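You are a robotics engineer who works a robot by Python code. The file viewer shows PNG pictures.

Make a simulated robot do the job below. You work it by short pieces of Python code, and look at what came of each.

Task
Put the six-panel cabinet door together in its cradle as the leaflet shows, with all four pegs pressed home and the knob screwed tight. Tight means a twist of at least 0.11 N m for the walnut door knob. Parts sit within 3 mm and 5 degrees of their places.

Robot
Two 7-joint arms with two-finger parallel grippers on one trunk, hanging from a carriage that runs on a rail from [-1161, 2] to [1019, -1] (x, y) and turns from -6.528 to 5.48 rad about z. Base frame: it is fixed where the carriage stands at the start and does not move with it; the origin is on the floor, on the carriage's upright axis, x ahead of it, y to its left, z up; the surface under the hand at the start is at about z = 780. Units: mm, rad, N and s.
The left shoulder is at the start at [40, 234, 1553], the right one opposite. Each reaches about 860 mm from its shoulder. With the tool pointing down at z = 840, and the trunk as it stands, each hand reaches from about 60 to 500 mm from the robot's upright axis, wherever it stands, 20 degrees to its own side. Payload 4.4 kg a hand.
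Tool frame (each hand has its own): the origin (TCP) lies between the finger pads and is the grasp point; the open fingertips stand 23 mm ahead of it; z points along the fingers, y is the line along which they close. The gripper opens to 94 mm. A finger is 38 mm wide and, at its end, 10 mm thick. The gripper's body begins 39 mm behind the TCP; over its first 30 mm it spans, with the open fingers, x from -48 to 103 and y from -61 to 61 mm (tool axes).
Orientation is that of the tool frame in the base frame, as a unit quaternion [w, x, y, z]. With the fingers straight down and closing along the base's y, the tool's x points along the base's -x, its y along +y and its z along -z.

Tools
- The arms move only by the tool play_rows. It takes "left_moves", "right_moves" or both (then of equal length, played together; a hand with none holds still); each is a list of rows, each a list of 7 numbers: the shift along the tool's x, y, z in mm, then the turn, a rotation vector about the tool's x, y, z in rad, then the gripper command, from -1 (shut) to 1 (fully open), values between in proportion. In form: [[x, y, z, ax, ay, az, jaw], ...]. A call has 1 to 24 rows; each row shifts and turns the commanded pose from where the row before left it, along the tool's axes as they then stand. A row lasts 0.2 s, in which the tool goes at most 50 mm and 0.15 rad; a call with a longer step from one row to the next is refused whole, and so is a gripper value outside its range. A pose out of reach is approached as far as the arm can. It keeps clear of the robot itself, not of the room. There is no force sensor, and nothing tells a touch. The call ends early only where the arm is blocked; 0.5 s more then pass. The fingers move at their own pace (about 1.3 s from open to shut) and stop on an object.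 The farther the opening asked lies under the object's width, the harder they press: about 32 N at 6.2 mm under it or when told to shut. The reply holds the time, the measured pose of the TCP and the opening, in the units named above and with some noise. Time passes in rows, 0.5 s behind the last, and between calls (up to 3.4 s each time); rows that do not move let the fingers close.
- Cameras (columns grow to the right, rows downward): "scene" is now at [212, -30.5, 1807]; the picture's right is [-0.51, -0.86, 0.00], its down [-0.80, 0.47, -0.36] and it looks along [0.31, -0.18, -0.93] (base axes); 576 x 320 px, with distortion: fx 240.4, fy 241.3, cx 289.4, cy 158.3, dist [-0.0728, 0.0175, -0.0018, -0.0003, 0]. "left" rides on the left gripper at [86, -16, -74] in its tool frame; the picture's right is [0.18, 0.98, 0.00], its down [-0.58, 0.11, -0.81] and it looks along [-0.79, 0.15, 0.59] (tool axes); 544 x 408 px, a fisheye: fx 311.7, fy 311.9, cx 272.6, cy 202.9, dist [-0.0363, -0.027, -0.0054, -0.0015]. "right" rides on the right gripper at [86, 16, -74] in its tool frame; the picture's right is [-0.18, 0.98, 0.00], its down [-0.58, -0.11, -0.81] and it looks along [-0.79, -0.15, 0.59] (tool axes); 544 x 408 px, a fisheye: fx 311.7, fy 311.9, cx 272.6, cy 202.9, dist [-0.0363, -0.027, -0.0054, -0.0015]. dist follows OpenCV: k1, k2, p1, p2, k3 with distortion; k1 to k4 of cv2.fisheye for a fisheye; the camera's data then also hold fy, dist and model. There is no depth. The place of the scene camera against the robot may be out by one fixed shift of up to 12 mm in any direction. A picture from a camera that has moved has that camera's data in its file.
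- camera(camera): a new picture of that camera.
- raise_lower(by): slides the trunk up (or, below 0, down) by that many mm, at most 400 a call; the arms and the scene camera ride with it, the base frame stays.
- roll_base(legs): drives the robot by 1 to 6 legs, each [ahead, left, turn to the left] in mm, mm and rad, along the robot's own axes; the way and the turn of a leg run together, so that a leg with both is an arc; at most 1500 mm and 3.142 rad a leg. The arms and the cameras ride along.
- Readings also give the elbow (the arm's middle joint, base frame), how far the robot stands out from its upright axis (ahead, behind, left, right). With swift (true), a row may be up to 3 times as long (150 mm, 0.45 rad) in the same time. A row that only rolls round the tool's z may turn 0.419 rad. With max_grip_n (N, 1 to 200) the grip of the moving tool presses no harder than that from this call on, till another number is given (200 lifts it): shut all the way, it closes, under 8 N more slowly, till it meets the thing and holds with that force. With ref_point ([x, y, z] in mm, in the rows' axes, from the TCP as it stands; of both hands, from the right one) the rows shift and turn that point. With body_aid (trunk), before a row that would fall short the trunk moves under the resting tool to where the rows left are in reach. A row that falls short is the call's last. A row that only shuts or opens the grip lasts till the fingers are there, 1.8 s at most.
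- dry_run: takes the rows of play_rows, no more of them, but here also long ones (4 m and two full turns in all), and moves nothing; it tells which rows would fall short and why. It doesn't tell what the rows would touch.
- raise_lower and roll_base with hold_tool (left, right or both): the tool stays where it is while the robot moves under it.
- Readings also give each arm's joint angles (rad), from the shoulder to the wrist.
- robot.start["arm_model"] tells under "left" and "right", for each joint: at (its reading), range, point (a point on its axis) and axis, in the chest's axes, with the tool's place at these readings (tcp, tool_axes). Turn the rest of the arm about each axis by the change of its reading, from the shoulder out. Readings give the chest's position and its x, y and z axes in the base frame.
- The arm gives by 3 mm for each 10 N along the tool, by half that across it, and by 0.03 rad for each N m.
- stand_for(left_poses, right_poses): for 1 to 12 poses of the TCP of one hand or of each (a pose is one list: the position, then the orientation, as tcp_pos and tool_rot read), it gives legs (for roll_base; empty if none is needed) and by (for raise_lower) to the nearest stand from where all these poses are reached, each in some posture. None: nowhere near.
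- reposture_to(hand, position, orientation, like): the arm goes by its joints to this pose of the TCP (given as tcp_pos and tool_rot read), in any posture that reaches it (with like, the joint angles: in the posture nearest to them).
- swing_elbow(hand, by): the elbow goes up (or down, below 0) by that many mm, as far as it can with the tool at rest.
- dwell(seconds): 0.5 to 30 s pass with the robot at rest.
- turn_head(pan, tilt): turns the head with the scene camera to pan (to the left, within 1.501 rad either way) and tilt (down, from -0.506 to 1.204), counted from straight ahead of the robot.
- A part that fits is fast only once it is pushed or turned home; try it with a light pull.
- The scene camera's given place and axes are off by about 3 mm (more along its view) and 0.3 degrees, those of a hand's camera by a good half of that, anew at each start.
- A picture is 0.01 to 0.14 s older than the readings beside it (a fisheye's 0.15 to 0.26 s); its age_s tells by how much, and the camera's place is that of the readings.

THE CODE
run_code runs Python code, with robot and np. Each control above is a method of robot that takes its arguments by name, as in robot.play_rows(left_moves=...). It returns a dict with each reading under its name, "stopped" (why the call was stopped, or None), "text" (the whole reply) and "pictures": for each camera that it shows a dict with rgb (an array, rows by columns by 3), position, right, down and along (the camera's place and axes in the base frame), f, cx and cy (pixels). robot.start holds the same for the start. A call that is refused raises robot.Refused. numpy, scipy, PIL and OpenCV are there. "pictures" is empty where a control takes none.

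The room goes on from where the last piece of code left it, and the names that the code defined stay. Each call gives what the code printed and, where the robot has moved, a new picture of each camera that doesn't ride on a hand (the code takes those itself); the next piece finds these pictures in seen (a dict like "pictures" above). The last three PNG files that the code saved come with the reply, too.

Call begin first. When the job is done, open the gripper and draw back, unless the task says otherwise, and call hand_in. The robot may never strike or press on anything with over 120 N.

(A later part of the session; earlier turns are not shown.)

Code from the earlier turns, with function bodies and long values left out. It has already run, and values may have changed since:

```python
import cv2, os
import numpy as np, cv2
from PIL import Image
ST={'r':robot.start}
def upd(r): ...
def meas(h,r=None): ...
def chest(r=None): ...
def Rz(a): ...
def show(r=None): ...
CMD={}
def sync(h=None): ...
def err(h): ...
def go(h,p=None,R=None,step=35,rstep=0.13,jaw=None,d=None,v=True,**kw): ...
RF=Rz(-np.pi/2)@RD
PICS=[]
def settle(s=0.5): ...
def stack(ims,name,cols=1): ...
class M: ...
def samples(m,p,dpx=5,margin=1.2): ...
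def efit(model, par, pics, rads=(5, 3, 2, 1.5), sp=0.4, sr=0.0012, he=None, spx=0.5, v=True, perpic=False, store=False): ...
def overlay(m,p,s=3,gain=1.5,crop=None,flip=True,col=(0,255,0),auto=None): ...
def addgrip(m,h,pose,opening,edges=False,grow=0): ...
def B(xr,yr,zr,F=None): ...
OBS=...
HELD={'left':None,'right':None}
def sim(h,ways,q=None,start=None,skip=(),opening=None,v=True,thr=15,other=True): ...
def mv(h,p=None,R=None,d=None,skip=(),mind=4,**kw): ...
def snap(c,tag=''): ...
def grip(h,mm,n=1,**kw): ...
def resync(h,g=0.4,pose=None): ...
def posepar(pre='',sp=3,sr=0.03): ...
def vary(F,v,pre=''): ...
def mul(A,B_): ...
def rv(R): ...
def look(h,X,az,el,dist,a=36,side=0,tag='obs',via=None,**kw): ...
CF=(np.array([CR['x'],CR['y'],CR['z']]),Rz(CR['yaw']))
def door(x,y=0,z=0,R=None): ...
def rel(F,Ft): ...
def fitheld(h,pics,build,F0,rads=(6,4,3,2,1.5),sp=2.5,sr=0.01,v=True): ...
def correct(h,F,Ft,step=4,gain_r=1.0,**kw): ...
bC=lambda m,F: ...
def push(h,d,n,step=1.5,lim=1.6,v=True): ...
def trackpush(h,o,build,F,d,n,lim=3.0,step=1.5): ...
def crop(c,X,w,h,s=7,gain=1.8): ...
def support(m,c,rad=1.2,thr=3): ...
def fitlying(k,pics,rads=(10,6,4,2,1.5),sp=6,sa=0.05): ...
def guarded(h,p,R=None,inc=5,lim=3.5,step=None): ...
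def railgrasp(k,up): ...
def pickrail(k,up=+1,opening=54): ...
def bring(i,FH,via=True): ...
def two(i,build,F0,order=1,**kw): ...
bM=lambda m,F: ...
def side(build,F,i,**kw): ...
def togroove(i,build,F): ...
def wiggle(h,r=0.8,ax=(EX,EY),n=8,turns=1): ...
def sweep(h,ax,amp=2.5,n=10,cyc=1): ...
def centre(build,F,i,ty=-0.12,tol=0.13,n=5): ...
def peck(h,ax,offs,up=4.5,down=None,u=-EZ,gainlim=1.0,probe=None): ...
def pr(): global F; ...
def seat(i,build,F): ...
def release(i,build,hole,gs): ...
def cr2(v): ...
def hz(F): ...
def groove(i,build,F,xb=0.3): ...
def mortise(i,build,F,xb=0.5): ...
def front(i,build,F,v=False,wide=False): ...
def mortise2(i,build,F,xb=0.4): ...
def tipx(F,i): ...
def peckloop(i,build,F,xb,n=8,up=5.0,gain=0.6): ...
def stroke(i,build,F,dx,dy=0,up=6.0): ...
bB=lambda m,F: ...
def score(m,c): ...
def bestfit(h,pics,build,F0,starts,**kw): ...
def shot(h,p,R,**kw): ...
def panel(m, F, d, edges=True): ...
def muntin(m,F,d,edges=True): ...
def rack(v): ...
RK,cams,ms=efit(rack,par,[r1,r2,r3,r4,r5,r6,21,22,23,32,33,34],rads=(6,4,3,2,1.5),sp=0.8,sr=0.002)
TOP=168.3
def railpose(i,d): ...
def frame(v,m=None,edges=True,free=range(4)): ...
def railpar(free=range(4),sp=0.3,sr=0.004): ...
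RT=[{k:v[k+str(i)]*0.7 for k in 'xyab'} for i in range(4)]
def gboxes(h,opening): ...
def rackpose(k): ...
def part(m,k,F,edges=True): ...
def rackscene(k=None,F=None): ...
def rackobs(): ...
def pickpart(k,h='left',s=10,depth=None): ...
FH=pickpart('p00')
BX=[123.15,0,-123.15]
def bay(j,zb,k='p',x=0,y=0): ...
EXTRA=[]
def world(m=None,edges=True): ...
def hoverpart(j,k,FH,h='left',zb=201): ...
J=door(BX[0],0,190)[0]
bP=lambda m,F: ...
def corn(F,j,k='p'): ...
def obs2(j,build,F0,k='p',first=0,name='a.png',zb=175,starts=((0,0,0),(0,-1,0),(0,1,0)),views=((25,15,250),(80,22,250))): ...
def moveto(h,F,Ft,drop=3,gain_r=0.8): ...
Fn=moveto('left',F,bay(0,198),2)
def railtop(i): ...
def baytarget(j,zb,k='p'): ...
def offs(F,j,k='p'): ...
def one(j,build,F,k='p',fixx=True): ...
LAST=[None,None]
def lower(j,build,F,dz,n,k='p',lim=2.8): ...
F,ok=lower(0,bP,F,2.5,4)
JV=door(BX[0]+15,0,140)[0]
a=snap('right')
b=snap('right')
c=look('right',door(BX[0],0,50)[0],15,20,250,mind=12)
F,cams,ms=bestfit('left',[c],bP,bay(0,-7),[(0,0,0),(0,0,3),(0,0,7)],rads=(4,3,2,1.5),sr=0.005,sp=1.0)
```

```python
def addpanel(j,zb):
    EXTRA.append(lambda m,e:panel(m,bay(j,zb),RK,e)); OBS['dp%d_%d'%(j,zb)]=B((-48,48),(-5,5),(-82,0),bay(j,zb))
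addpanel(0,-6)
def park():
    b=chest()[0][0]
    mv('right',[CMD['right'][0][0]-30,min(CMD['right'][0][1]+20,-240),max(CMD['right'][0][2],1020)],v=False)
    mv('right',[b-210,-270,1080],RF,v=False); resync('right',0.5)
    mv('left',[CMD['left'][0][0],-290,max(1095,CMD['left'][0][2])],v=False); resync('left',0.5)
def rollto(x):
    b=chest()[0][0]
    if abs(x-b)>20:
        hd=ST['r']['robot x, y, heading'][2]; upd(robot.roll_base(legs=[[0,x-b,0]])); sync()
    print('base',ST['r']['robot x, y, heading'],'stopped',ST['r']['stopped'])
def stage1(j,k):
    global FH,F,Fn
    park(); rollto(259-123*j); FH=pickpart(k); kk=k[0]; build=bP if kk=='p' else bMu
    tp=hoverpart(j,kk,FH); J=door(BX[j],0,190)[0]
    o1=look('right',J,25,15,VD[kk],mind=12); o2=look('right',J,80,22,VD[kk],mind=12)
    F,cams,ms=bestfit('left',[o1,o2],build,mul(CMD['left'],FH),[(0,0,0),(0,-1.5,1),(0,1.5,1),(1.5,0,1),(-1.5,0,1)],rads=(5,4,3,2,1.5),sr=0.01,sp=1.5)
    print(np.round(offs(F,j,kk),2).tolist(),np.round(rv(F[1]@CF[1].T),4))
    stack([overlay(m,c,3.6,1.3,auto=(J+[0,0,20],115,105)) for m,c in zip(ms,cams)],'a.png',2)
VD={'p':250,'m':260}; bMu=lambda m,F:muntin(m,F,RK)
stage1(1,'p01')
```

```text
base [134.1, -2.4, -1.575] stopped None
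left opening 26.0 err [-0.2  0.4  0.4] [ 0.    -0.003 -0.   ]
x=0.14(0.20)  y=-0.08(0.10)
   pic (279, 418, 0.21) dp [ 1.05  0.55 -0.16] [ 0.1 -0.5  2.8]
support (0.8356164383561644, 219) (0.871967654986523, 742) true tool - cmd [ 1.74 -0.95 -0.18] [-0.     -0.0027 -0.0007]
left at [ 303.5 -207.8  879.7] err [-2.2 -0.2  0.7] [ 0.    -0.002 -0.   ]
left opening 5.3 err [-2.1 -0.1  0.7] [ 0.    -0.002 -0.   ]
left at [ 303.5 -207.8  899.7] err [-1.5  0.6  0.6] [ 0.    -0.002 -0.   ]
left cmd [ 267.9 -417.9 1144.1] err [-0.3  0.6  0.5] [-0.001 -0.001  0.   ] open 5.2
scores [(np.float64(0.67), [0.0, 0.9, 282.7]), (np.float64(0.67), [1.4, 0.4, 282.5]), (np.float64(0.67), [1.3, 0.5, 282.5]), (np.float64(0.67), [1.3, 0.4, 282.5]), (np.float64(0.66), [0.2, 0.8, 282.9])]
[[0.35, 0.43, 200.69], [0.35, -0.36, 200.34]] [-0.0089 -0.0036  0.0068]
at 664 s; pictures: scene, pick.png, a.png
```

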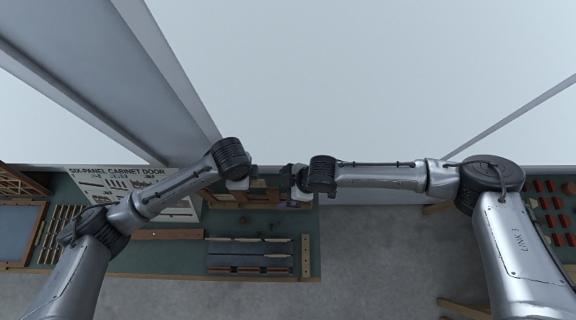

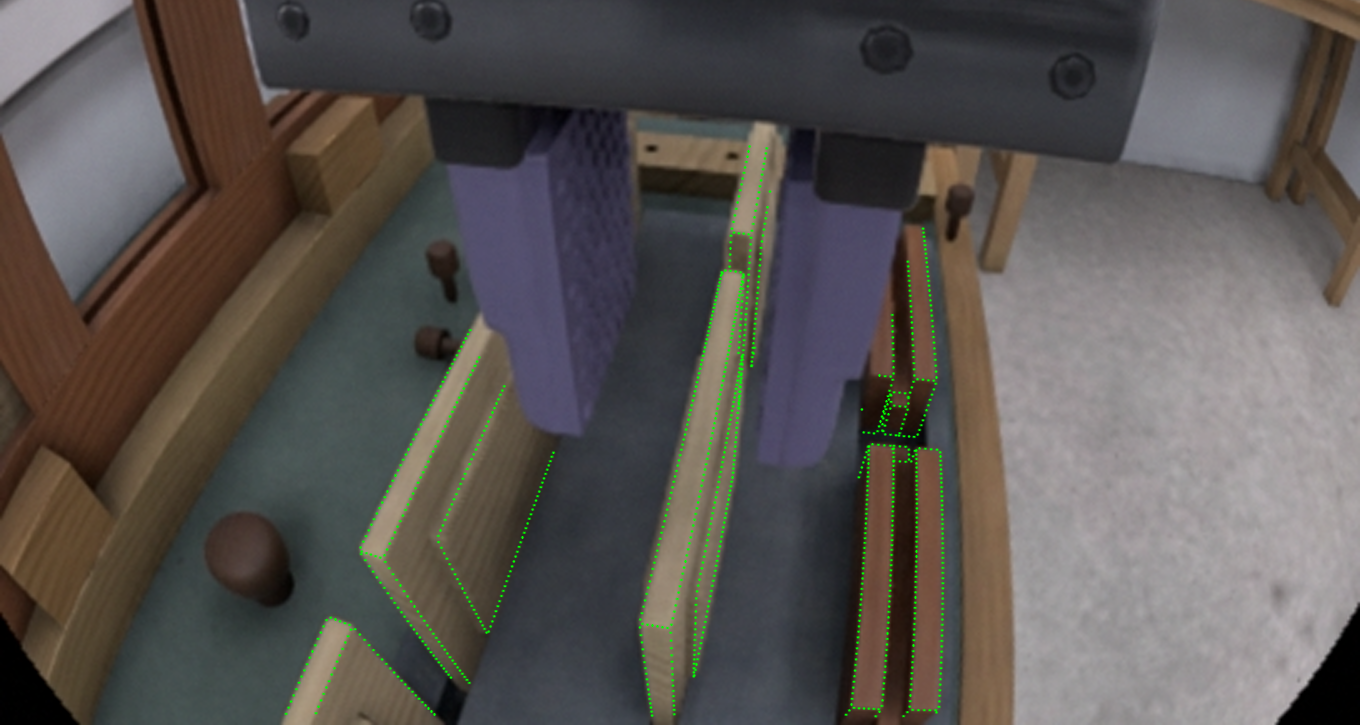

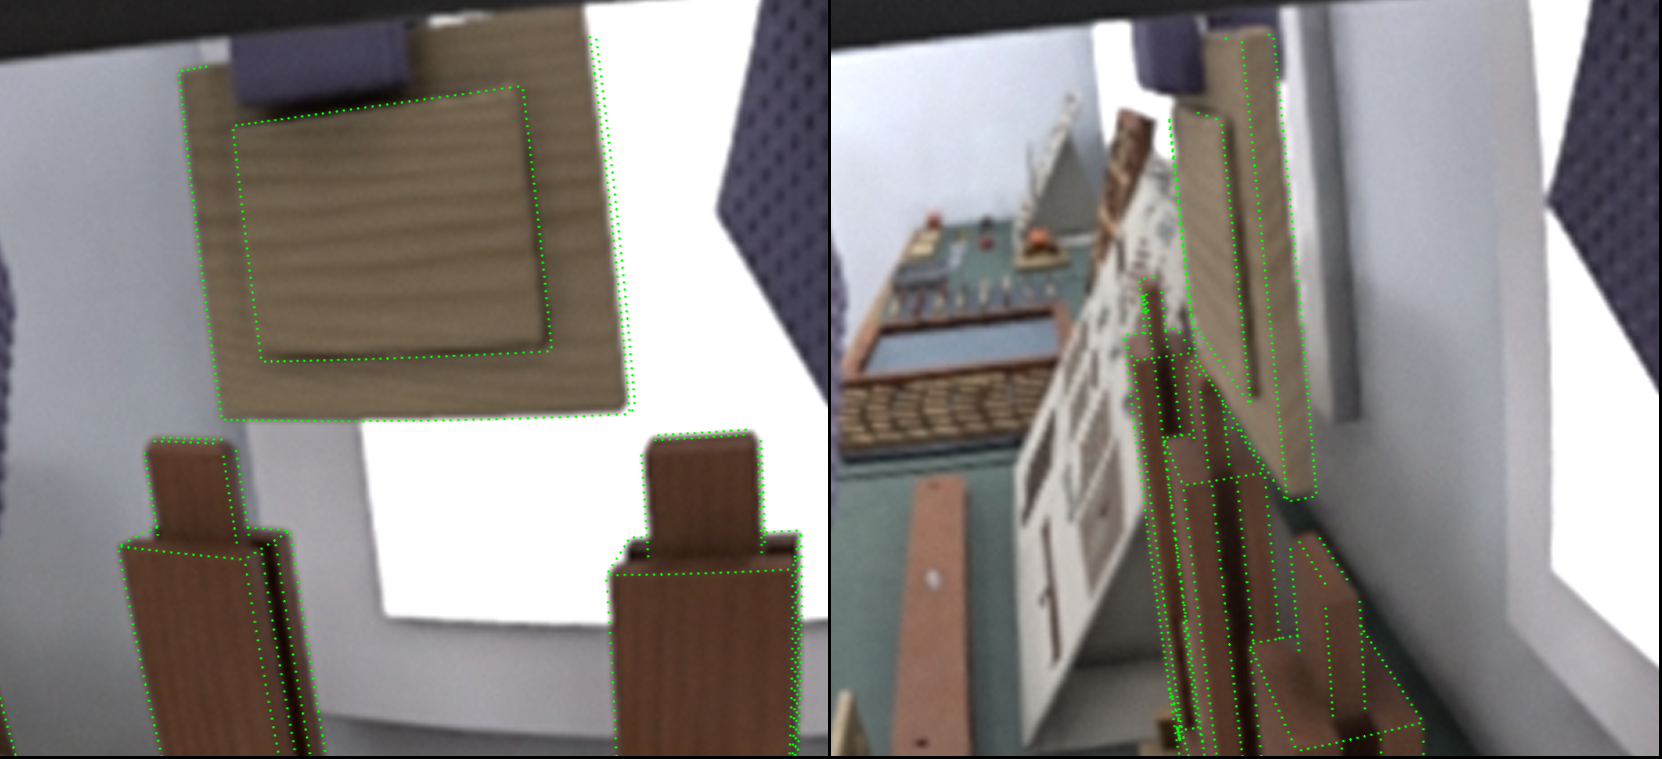

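```python
CAMPOS=[None]
def cube(s,xr,yr,zr,F=None,edges=True,solid=True):
    F=F or (np.zeros(3),np.eye(3)); lo=np.array([min(xr),min(yr),min(zr)],float); hi=np.array([max(xr),max(yr),max(zr)],float)
    if solid: s.box.append((F[0],F[1],lo,hi))
    if not edges: return
    n0=len(s.seg); b=(lo,hi)
    for ax in range(3):
        o=[k for k in range(3) if k!=ax]
        for i in(0,1):
            for j in(0,1):
                a=np.zeros(3); a[o[0]]=b[i][o[0]]; a[o[1]]=b[j][o[1]]; c=a.copy(); a[ax]=lo[ax]; c[ax]=hi[ax]; s.line(a,c,F)
                s.crease[len(s.seg)-1]=(F[1][:,o[0]]*(2*i-1),F[1][:,o[1]]*(2*j-1),hi[o[1]]-lo[o[1]],hi[o[0]]-lo[o[0]])
def minit(s): s.seg=[]; s.box=[]; s.crease={}
M.__init__=minit; M.cube=cube
if 'samples0' not in globals(): samples0=samples
def samples(m,p,dpx=5,margin=1.2):
    idx,ts=samples0(m,p,dpx,margin)
    if len(idx)==0: return idx,ts
    S=np.array(m.seg); P=S[idx,0]+(S[idx,1]-S[idx,0])*ts[:,None]; keep=np.ones(len(idx),bool)
    for k in np.unique(idx):
        if k not in m.crease: continue
        n1,n2,w1,w2=m.crease[k]; sel=idx==k; d=p['position']-P[sel]; L=np.linalg.norm(d,axis=1); c1=d@n1; c2=d@n2; Lp=np.hypot(c1,c2)
        px1=w1*c1/Lp/L*312; px2=w2*c2/Lp/L*312
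        keep[sel]=~((c1>0)&(c2>0)&(np.minimum(px1,px2)<3.0))&~((c1<0)&(c2<0))
    return idx[keep],ts[keep]
o1,o2=PICS[-2],PICS[-1]; J=door(BX[1],0,190)[0]
F,cams,ms=bestfit('left',[o1,o2],bP,mul(CMD['left'],FH),[(0,0,0),(0,-1.5,1),(0,1.5,1),(1.5,0,1),(-1.5,0,1)],rads=(5,4,3,2,1.5),sr=0.007,sp=1.5)
print(np.round(offs(F,1),2).tolist(),np.round(rv(F[1]@CF[1].T),4))
stack([overlay(m,c,3.6,1.3,auto=(J+[0,0,20],115,105)) for m,c in zip(ms,cams)],'a.png',2)
```

```text
scores [(np.float64(0.72), [1.5, 0.3, 282.5]), (np.float64(0.72), [1.5, 0.3, 282.5]), (np.float64(0.72), [1.4, 0.4, 282.5]), (np.float64(0.72), [1.5, 0.2, 282.5]), (np.float64(0.72), [1.4, 0.3, 282.5])]
[[1.67, -0.1, 200.42], [1.67, -0.55, 200.28]] [-0.0054 -0.0015  0.0034]
at 664 s; pictures: a.png
```

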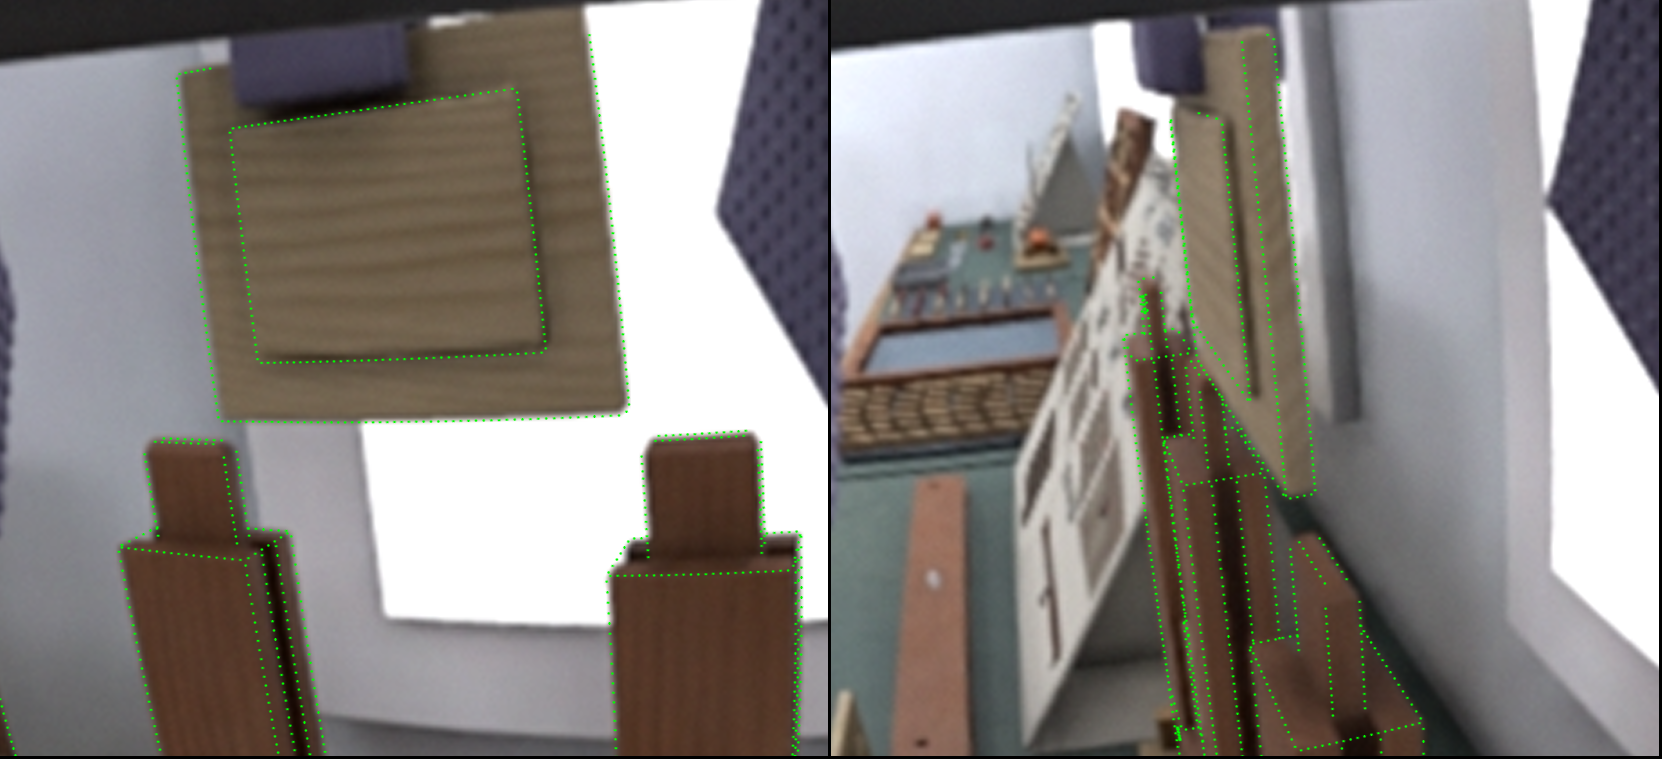

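```python
def stage2(j,kk='p'):
    global F
    build=bP if kk=='p' else bMu; J=door(BX[j],0,190)[0]; zb=172 if kk=='p' else 165
    Fn=moveto('left',F,baytarget(j,198,kk),2)
    guarded('left',CMD['left'][0]+[0,0,zb+1-198],inc=5,lim=2.8); F=(Fn[0]+[0,0,zb+1-198],Fn[1])
    o1=look('right',J,25,15,VD[kk],mind=10); o2=look('right',J,80,22,VD[kk],mind=10)
    F,cams,ms=bestfit('left',[o1,o2],build,F,[(0,0,0),(0,-1,1),(0,1,1)],rads=(4,3,2,1.5,1.5),sr=0.005,sp=1.0); print(np.round(offs(F,j,kk),2).tolist(),np.round(rv(F[1]@CF[1].T),4))
    stack([overlay(m,c,3.6,1.3,auto=(J,115,90)) for m,c in zip(ms,cams)],'b.png',2)
    for t in range(3):
        o=offs(F,j,kk)
        if np.abs(o[:,1]).max()<0.42 and abs(o[0,0])<0.7: break
        F=moveto('left',F,baytarget(j,zb,kk),3,0.7); settle(); F=one(j,build,F,kk)
    F,ok=lower(j,build,F,2.5,4,kk)
    Image.fromarray(overlay(LAST[1],LAST[0],5,1.4,auto=(J,100,90))).save('c.png'); print(ok,err('left')); return ok
def stage3(j,kk,zfin,ztcp=959):
    build=bP if kk=='p' else bMu; JV=door(BX[j]+15,0,140)[0]
    look('right',JV,18,8,300,a=38,mind=12)
    guarded('left',CMD['left'][0]+[0,0,-20],inc=5,lim=2.8)
    guarded('left',[CMD['left'][0][0],CMD['left'][0][1],ztcp+16],inc=8,lim=3.2)
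    guarded('left',[CMD['left'][0][0],CMD['left'][0][1],ztcp],inc=4,lim=2.8); a=snap('right')
    grip('left',14 if kk=='p' else 32); settle(); HELD['left']=None
    guarded('left',CMD['left'][0]+[0,0,30],inc=10); go('left',[CMD['left'][0][0],CMD['left'][0][1],1095],step=25,v=False)
    X=door(BX[j],0,zfin+(56 if kk=='p' else 15))[0]; c=look('right',X,15,20,250,mind=12)
    F0=bay(j,zfin,kk); res=[]
    for dz in (0,3,7):
        par=posepar('',1.2,0.005); par['y']=(0,.1); par['z']=(dz,1.5); par['a']=(0,.002); par['c']=(0,.002)
        v_,cams,ms=efit(lambda v_:build(world(),vary(F0,v_)),par,[c],rads=(4,3,2,1.5),sp=1.2,sr=0.003,v=False); m=build(M(),vary(F0,v_)); m.box=ms[0].box
        res.append((score(m,cams[0]),vary(F0,v_),cams,ms))
    sc,Ff,cams,ms=max(res,key=lambda t:t[0]); print('final',round(sc,2),np.round(offs(Ff,j,kk),2).tolist())
    stack([crop(a,JV,135,130,3.2,1.4),overlay(ms[0],cams[0],3.2,1.5,auto=(X,135,130))],'a.png',2)
ok=stage2(1)
if ok and offs(F,1)[:,2].max()<165.5: stage3(1,'p',-6)
```

```text
left at [ 266.3 -418.1 1116.7] err [-1.1  1.  -0.4] [-0.005 -0.002  0.004]
scores [(np.float64(0.63), [0.2, 0.1, 255.6]), (np.float64(0.63), [0.2, 0.0, 255.7]), (np.float64(0.63), [0.1, 0.2, 255.8])]
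[[0.35, -0.27, 173.57], [0.35, -0.48, 173.38]] [-0.0034 -0.002   0.0008]
  corners [[0.11, 0.46, 172.56], [0.11, -0.09, 172.41]] [-0.0004 -0.0015  0.0044]
  corners [[0.13, 0.53, 172.42], [0.13, 0.38, 172.28]] [-0.0011 -0.0015  0.0003]
  corners [[0.13, -0.1, 172.05], [0.13, -0.23, 171.89]] [-0.0011 -0.0017 -0.    ]
  corners [[0.22, -0.09, 170.18], [0.22, -0.18, 169.92]] [-0.0019 -0.0026 -0.0004]
  corners [[0.31, -0.15, 168.99], [0.31, -0.3, 168.64]] [-0.0021 -0.0037  0.0003]
  corners [[0.42, -0.1, 166.18], [0.42, -0.32, 165.76]] [-0.0024 -0.0044  0.0009]
  corners [[0.48, 0.05, 164.74], [0.48, -0.17, 164.24]] [-0.0033 -0.0052  0.0009]
True (array([ 0.7,  0.2, -0.3]), array([0.001, 0.003, 0.001]))
left at [ 266.2 -418.8 1084.4] err [-0.4  2.6  0.5] [0.001 0.003 0.001]
left at [ 266.2 -418.8  975. ] err [-1.1  2.  -0.6] [0.001 0.005 0.003]
left at [ 266.2 -418.8  959. ] err [-0.7  0.4 -0.6] [-0.001  0.003  0.001]
left opening 14.2 err [-0.9  0.5 -0.5] [-0.001  0.003  0.001]
left at [ 266.2 -418.8  989. ] err [-0.6  0.8  0.2] [-0.003  0.003  0.001]
final 0.63 [[-0.11, -0.19, -5.52], [-0.11, -0.3, -5.48]]
at 702 s; pictures: scene, b.png, c.png, a.png
```

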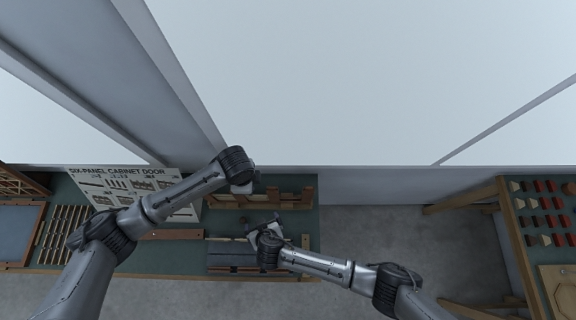

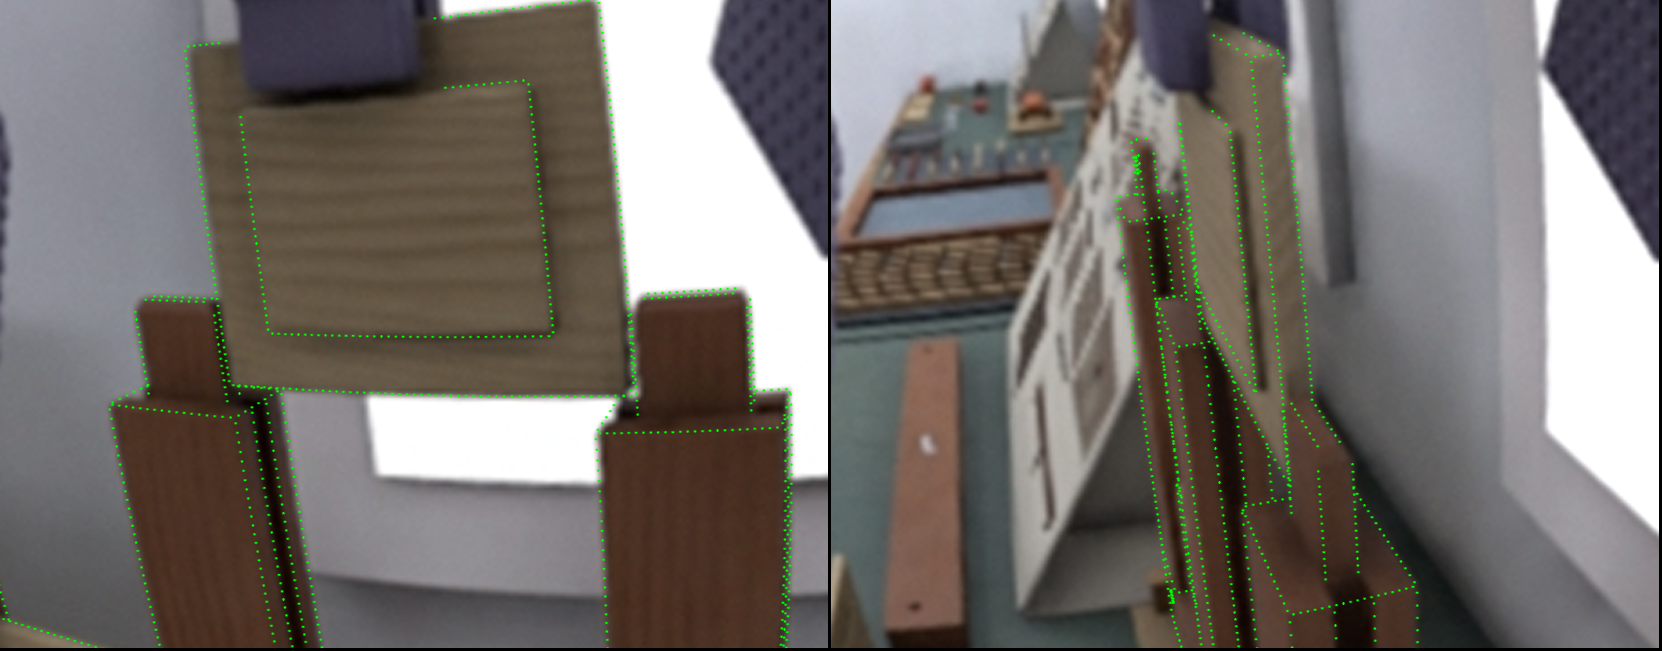

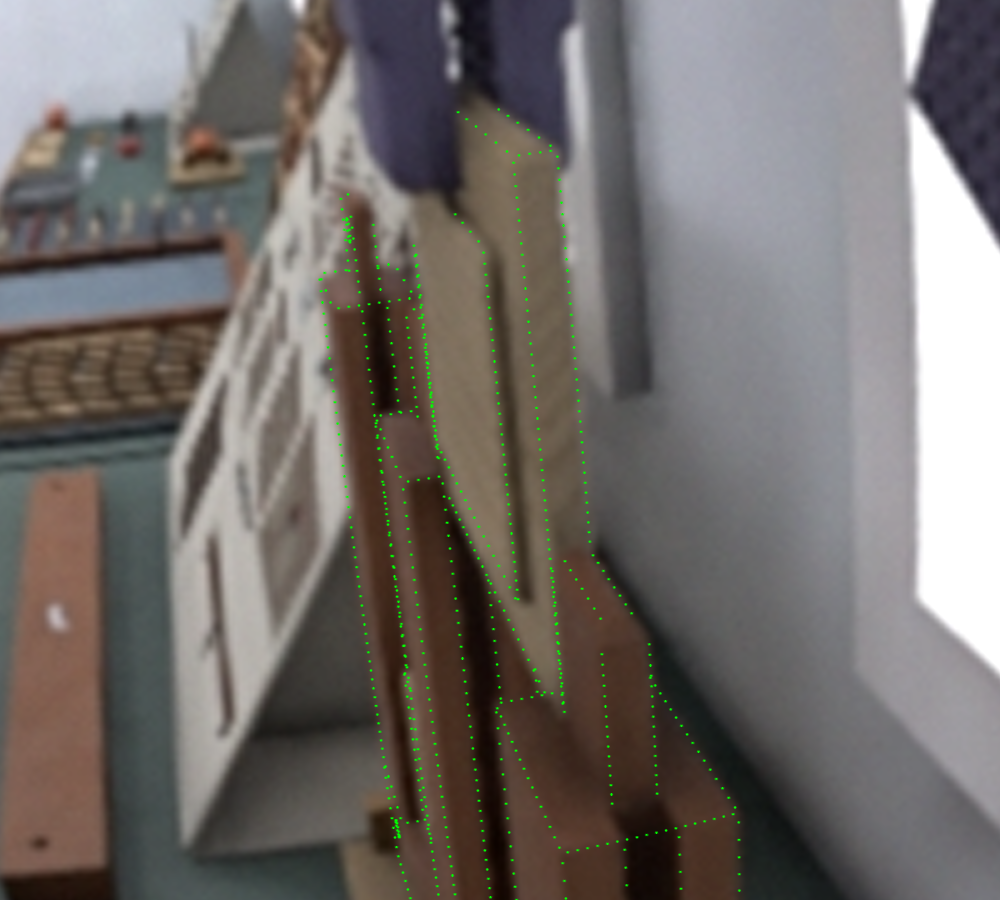

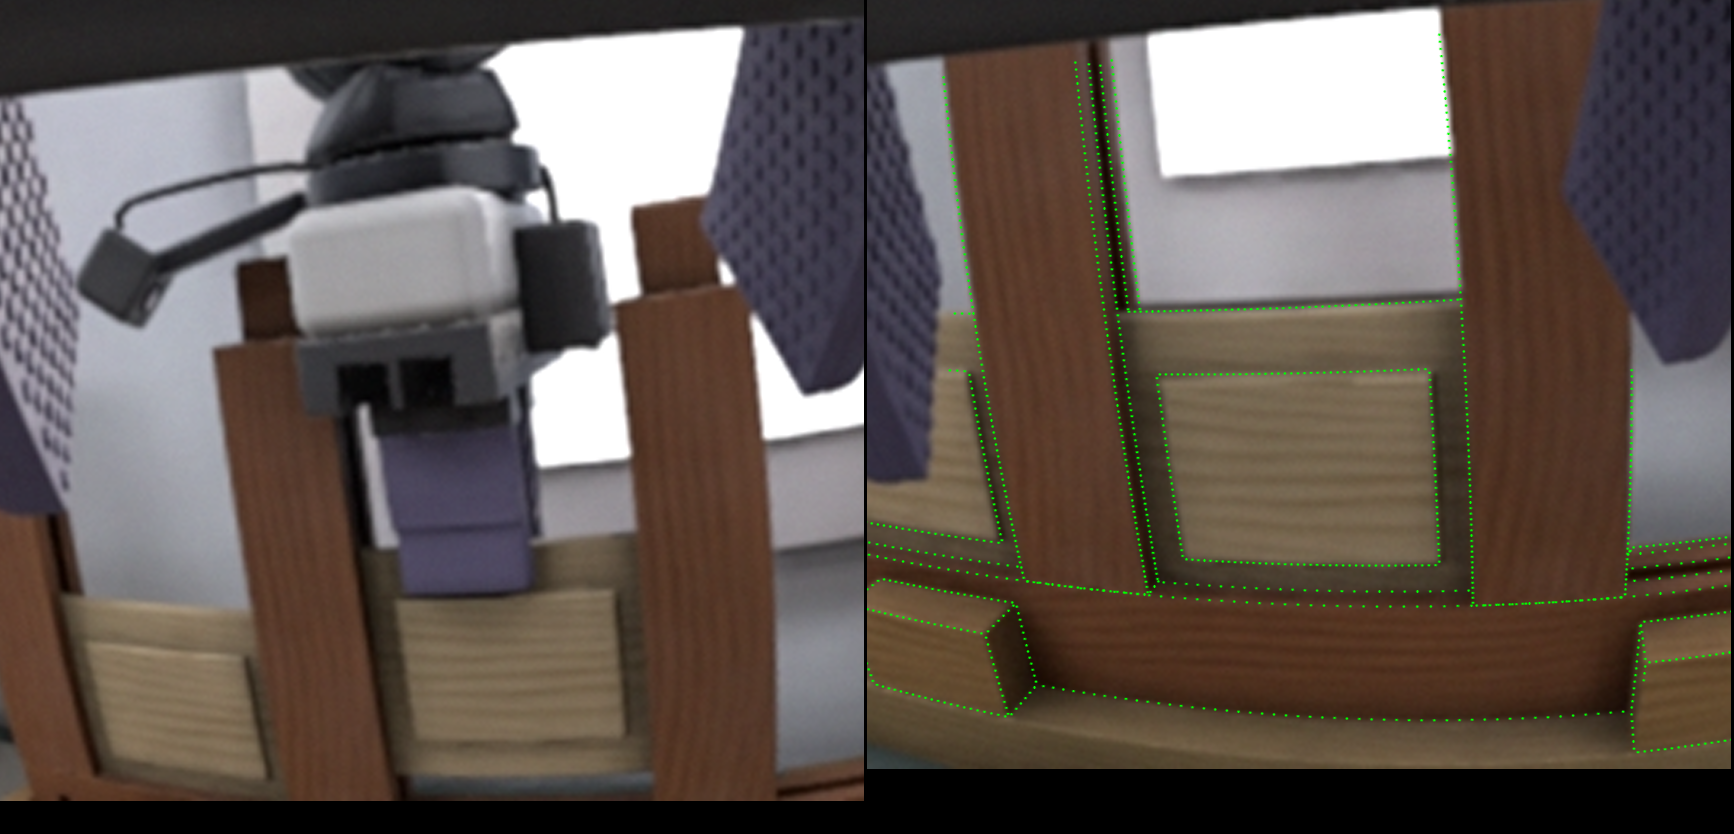

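```python
addpanel(1,-6)
stage1(2,'p02')
assert np.abs(offs(F,2)[:,:2]).max()<3
os.rename('a.png','d.png')
ok=stage2(2)
if ok and offs(F,2)[:,2].max()<165.5: stage3(2,'p',-6)
```

```text
base [12.0, 1.7, -1.571] stopped None
left opening 26.1 err [-0.3 -0.2 -0.4] [ 0.003 -0.006 -0.001]
x=0.03(0.20)  y=-0.04(0.11)
   pic (294, 330, 0.21) dp [ 0.21  0.93 -0.81] [ 0.  -0.8  0.5]
support (0.7327188940092166, 217) (0.8760757314974182, 581) true tool - cmd [ 0.69 -0.47 -0.68] [ 0.0036 -0.0025  0.0006]
left at [ 191.3 -207.7  879.7] err [-1.  -0.6  0.9] [-0.006  0.006 -0.   ]
left opening 4.8 err [-0.8 -0.6  0.8] [-0.006  0.006 -0.   ]
left at [ 191.3 -207.7  899.7] err [-0.7  0.3  1.7] [-0.006  0.006 -0.   ]
left cmd [ 144.7 -417.7 1144.1] err [ 0.4 -1.6  1.2] [-0.002 -0.     0.   ] open 4.8
scores [(np.float64(0.74), [-121.4, -0.5, 283.3]), (np.float64(0.74), [-121.4, -0.5, 283.3]), (np.float64(0.74), [-121.4, -0.5, 283.3]), (np.float64(0.73), [-121.5, -0.5, 283.4]), (np.float64(0.6), [-122.0, 0.8, 283.6])]
[[1.82, -1.5, 201.17], [1.83, -1.82, 201.21]] [-0.0097  0.0004  0.0044]
left at [ 142.8 -417.  1115.9] err [ 0.4  0.2 -0.1] [-0.002  0.     0.003]
scores [(np.float64(0.68), [-123.4, 0.1, 254.9]), (np.float64(0.68), [-123.4, 0.0, 255.0]), (np.float64(0.68), [-123.4, 0.2, 255.0])]
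[[-0.03, -0.31, 172.74], [-0.03, -0.36, 172.66]] [-0.0013 -0.0009  0.0016]
  corners [[0.12, -0.22, 171.77], [0.12, -0.44, 171.56]] [-0.0019 -0.0021  0.0034]
  corners [[0.24, -0.4, 170.57], [0.25, -0.75, 170.23]] [-0.0029 -0.0035  0.0047]
  corners [[0.39, 0.17, 168.13], [0.39, -0.26, 167.66]] [-0.0039 -0.0048  0.0055]
  corners [[0.57, 0.28, 165.57], [0.57, -0.25, 164.93]] [-0.0047 -0.0067  0.0066]
True (array([ 1. , -1.6,  1.1]), array([-0.002,  0.   ,  0.003]))
at 738 s; pictures: scene, d.png, b.png, c.png
```

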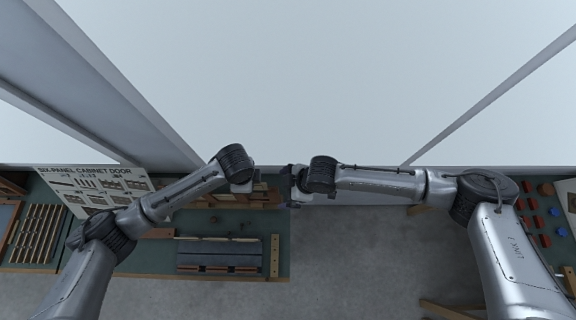

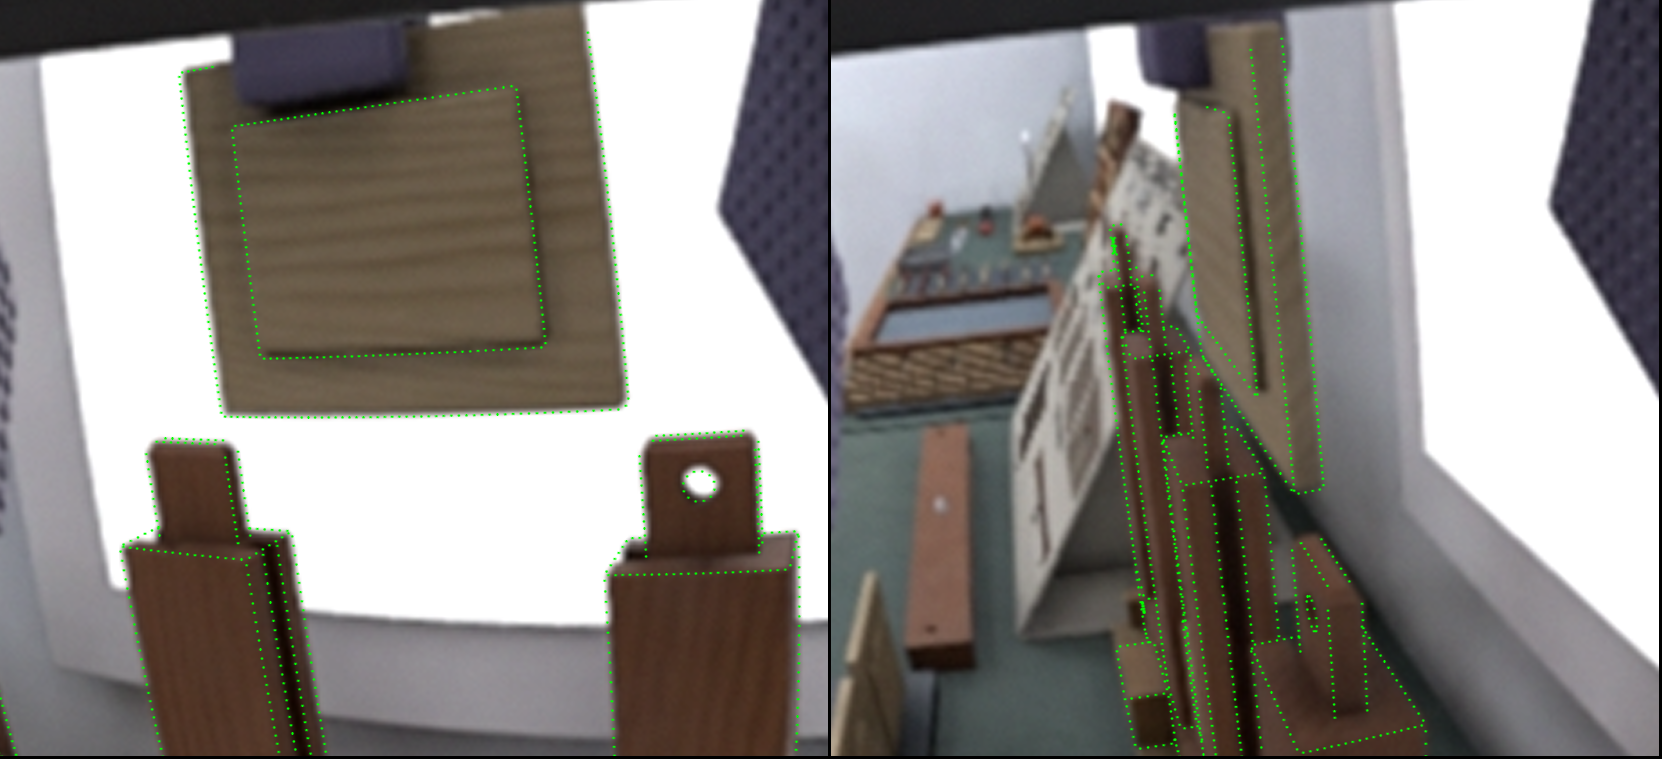

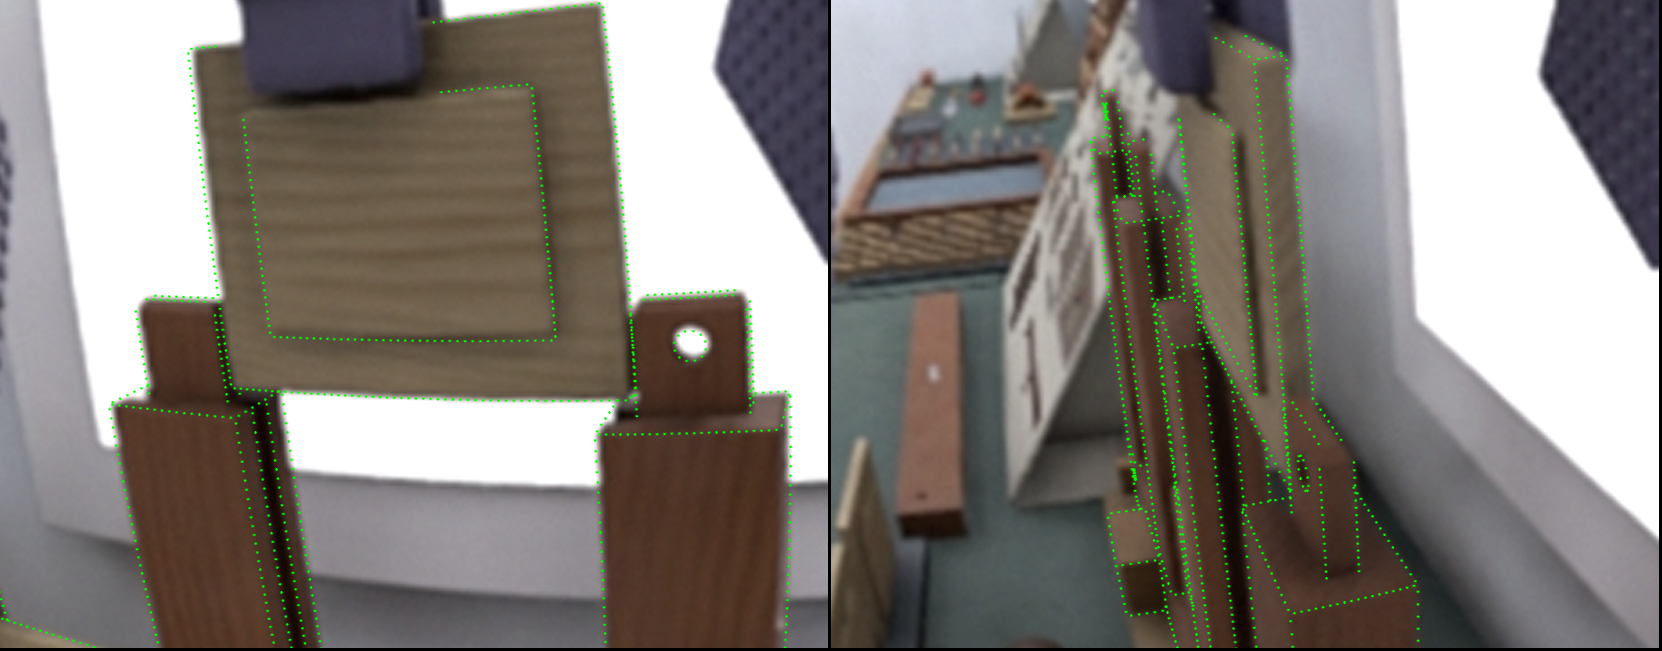

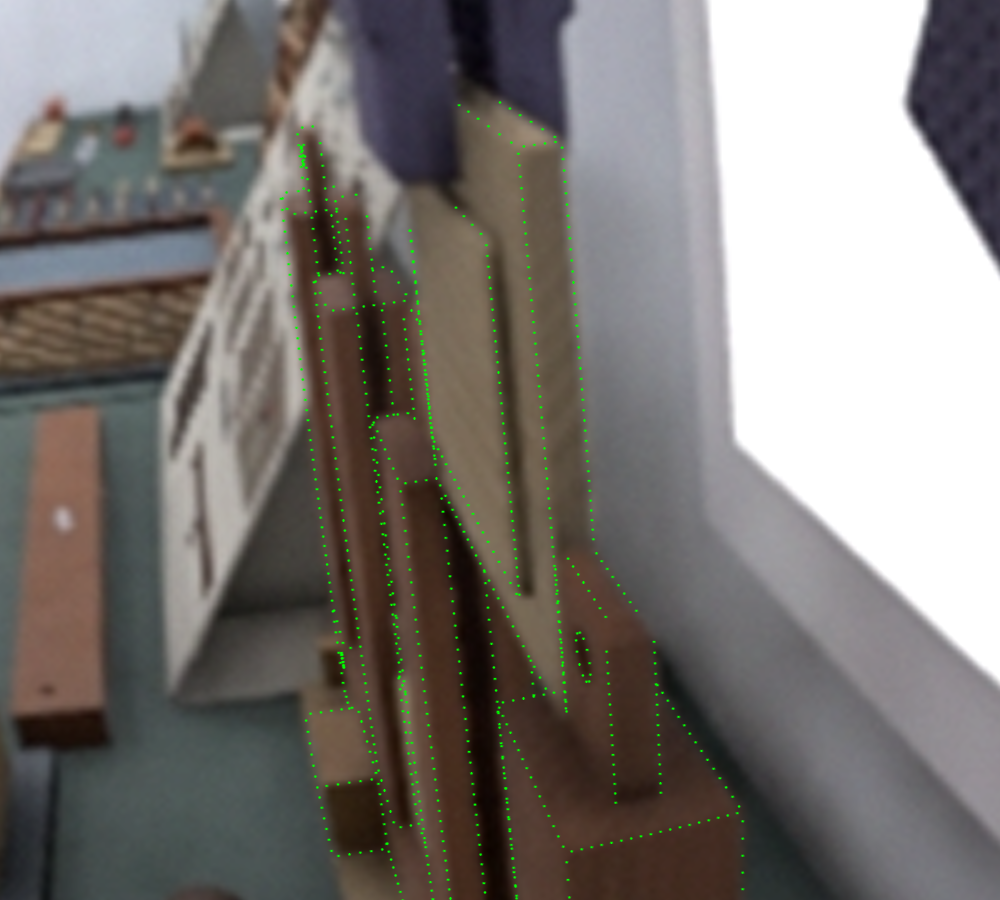

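```python
F,ok=lower(2,bP,F,2.5,2); assert ok
stage3(2,'p',-6); addpanel(2,-6); os.rename('a.png','d.png')
_pp=pickpart
def pickpart(k,h='left',s=10,depth=None): return _pp(k,h,s,12.5 if k[0]=='p' else 12)
stage1(2,'m2')
```

```text
corners [[0.74, 0.2, 163.16], [0.74, -0.35, 162.38]] [-0.0054 -0.0082  0.0067]
  corners [[0.66, 0.42, 161.35], [0.66, -0.25, 160.63]] [-0.0038 -0.0075  0.008 ]
left at [ 142.8 -417.  1080.9] err [-0.  -1.   0.8] [-0.002  0.     0.001]
left at [ 142.8 -417.   975. ] err [ 1.1 -0.1  0. ] [-0.002  0.     0.001]
left at [ 142.8 -417.   959. ] err [ 0.3  0.4 -0.8] [-0.002  0.     0.003]
left opening 14.2 err [ 0.1  0.5 -0.6] [-0.002  0.     0.003]
left at [ 142.8 -417.   989. ] err [-0.5 -0.5  0.3] [-0.002  0.     0.001]
final 0.64 [[0.18, -0.31, -5.38], [0.18, -0.19, -5.27]]
base [12.1, 1.7, -1.569] stopped None
left opening 39.9 err [ 0.3 -0.2  0.7] [-0.001  0.001 -0.   ]
x=-1.08(0.20)  y=-0.51(0.19)
   pic (308, 342, 0.34) dp [0.64 1.52 1.76] [-1.1  0.4 -3.2]
support (0.584, 250) (0.868421052631579, 608) true tool - cmd [-0.93 -0.21  2.54] [-0.0048  0.0044 -0.0041]
Traceback (most recent call last):
  File "code92", line 6, in <module>
    stage1(2,'m2')
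    ~~~~~~^^^^^^^^
  File "code88", line 17, in stage1
    park(); rollto(259-123*j); FH=pickpart(k); kk=k[0]; build=bP if kk=='p' else bMu
                                  ~~~~~~~~^^^
  File "code92", line 5, in pickpart
    def pickpart(k,h='left',s=10,depth=None): return _pp(k,h,s,12.5 if k[0]=='p' else 12)
                                                     ~~~^^^^^^^^^^^^^^^^^^^^^^^^^^^^^^^^^
  File "code81", line 34, in pickpart
    assert sup[0]>0.6 and np.abs(T[0]-CMD[h][0]).max()<5
           ^^^^^^^^^^^^^^^^^^^^^^^^^^^^^^^^^^^^^^^^^^^^^
AssertionError
at 770 s; pictures: scene, d.png, pick.png
```

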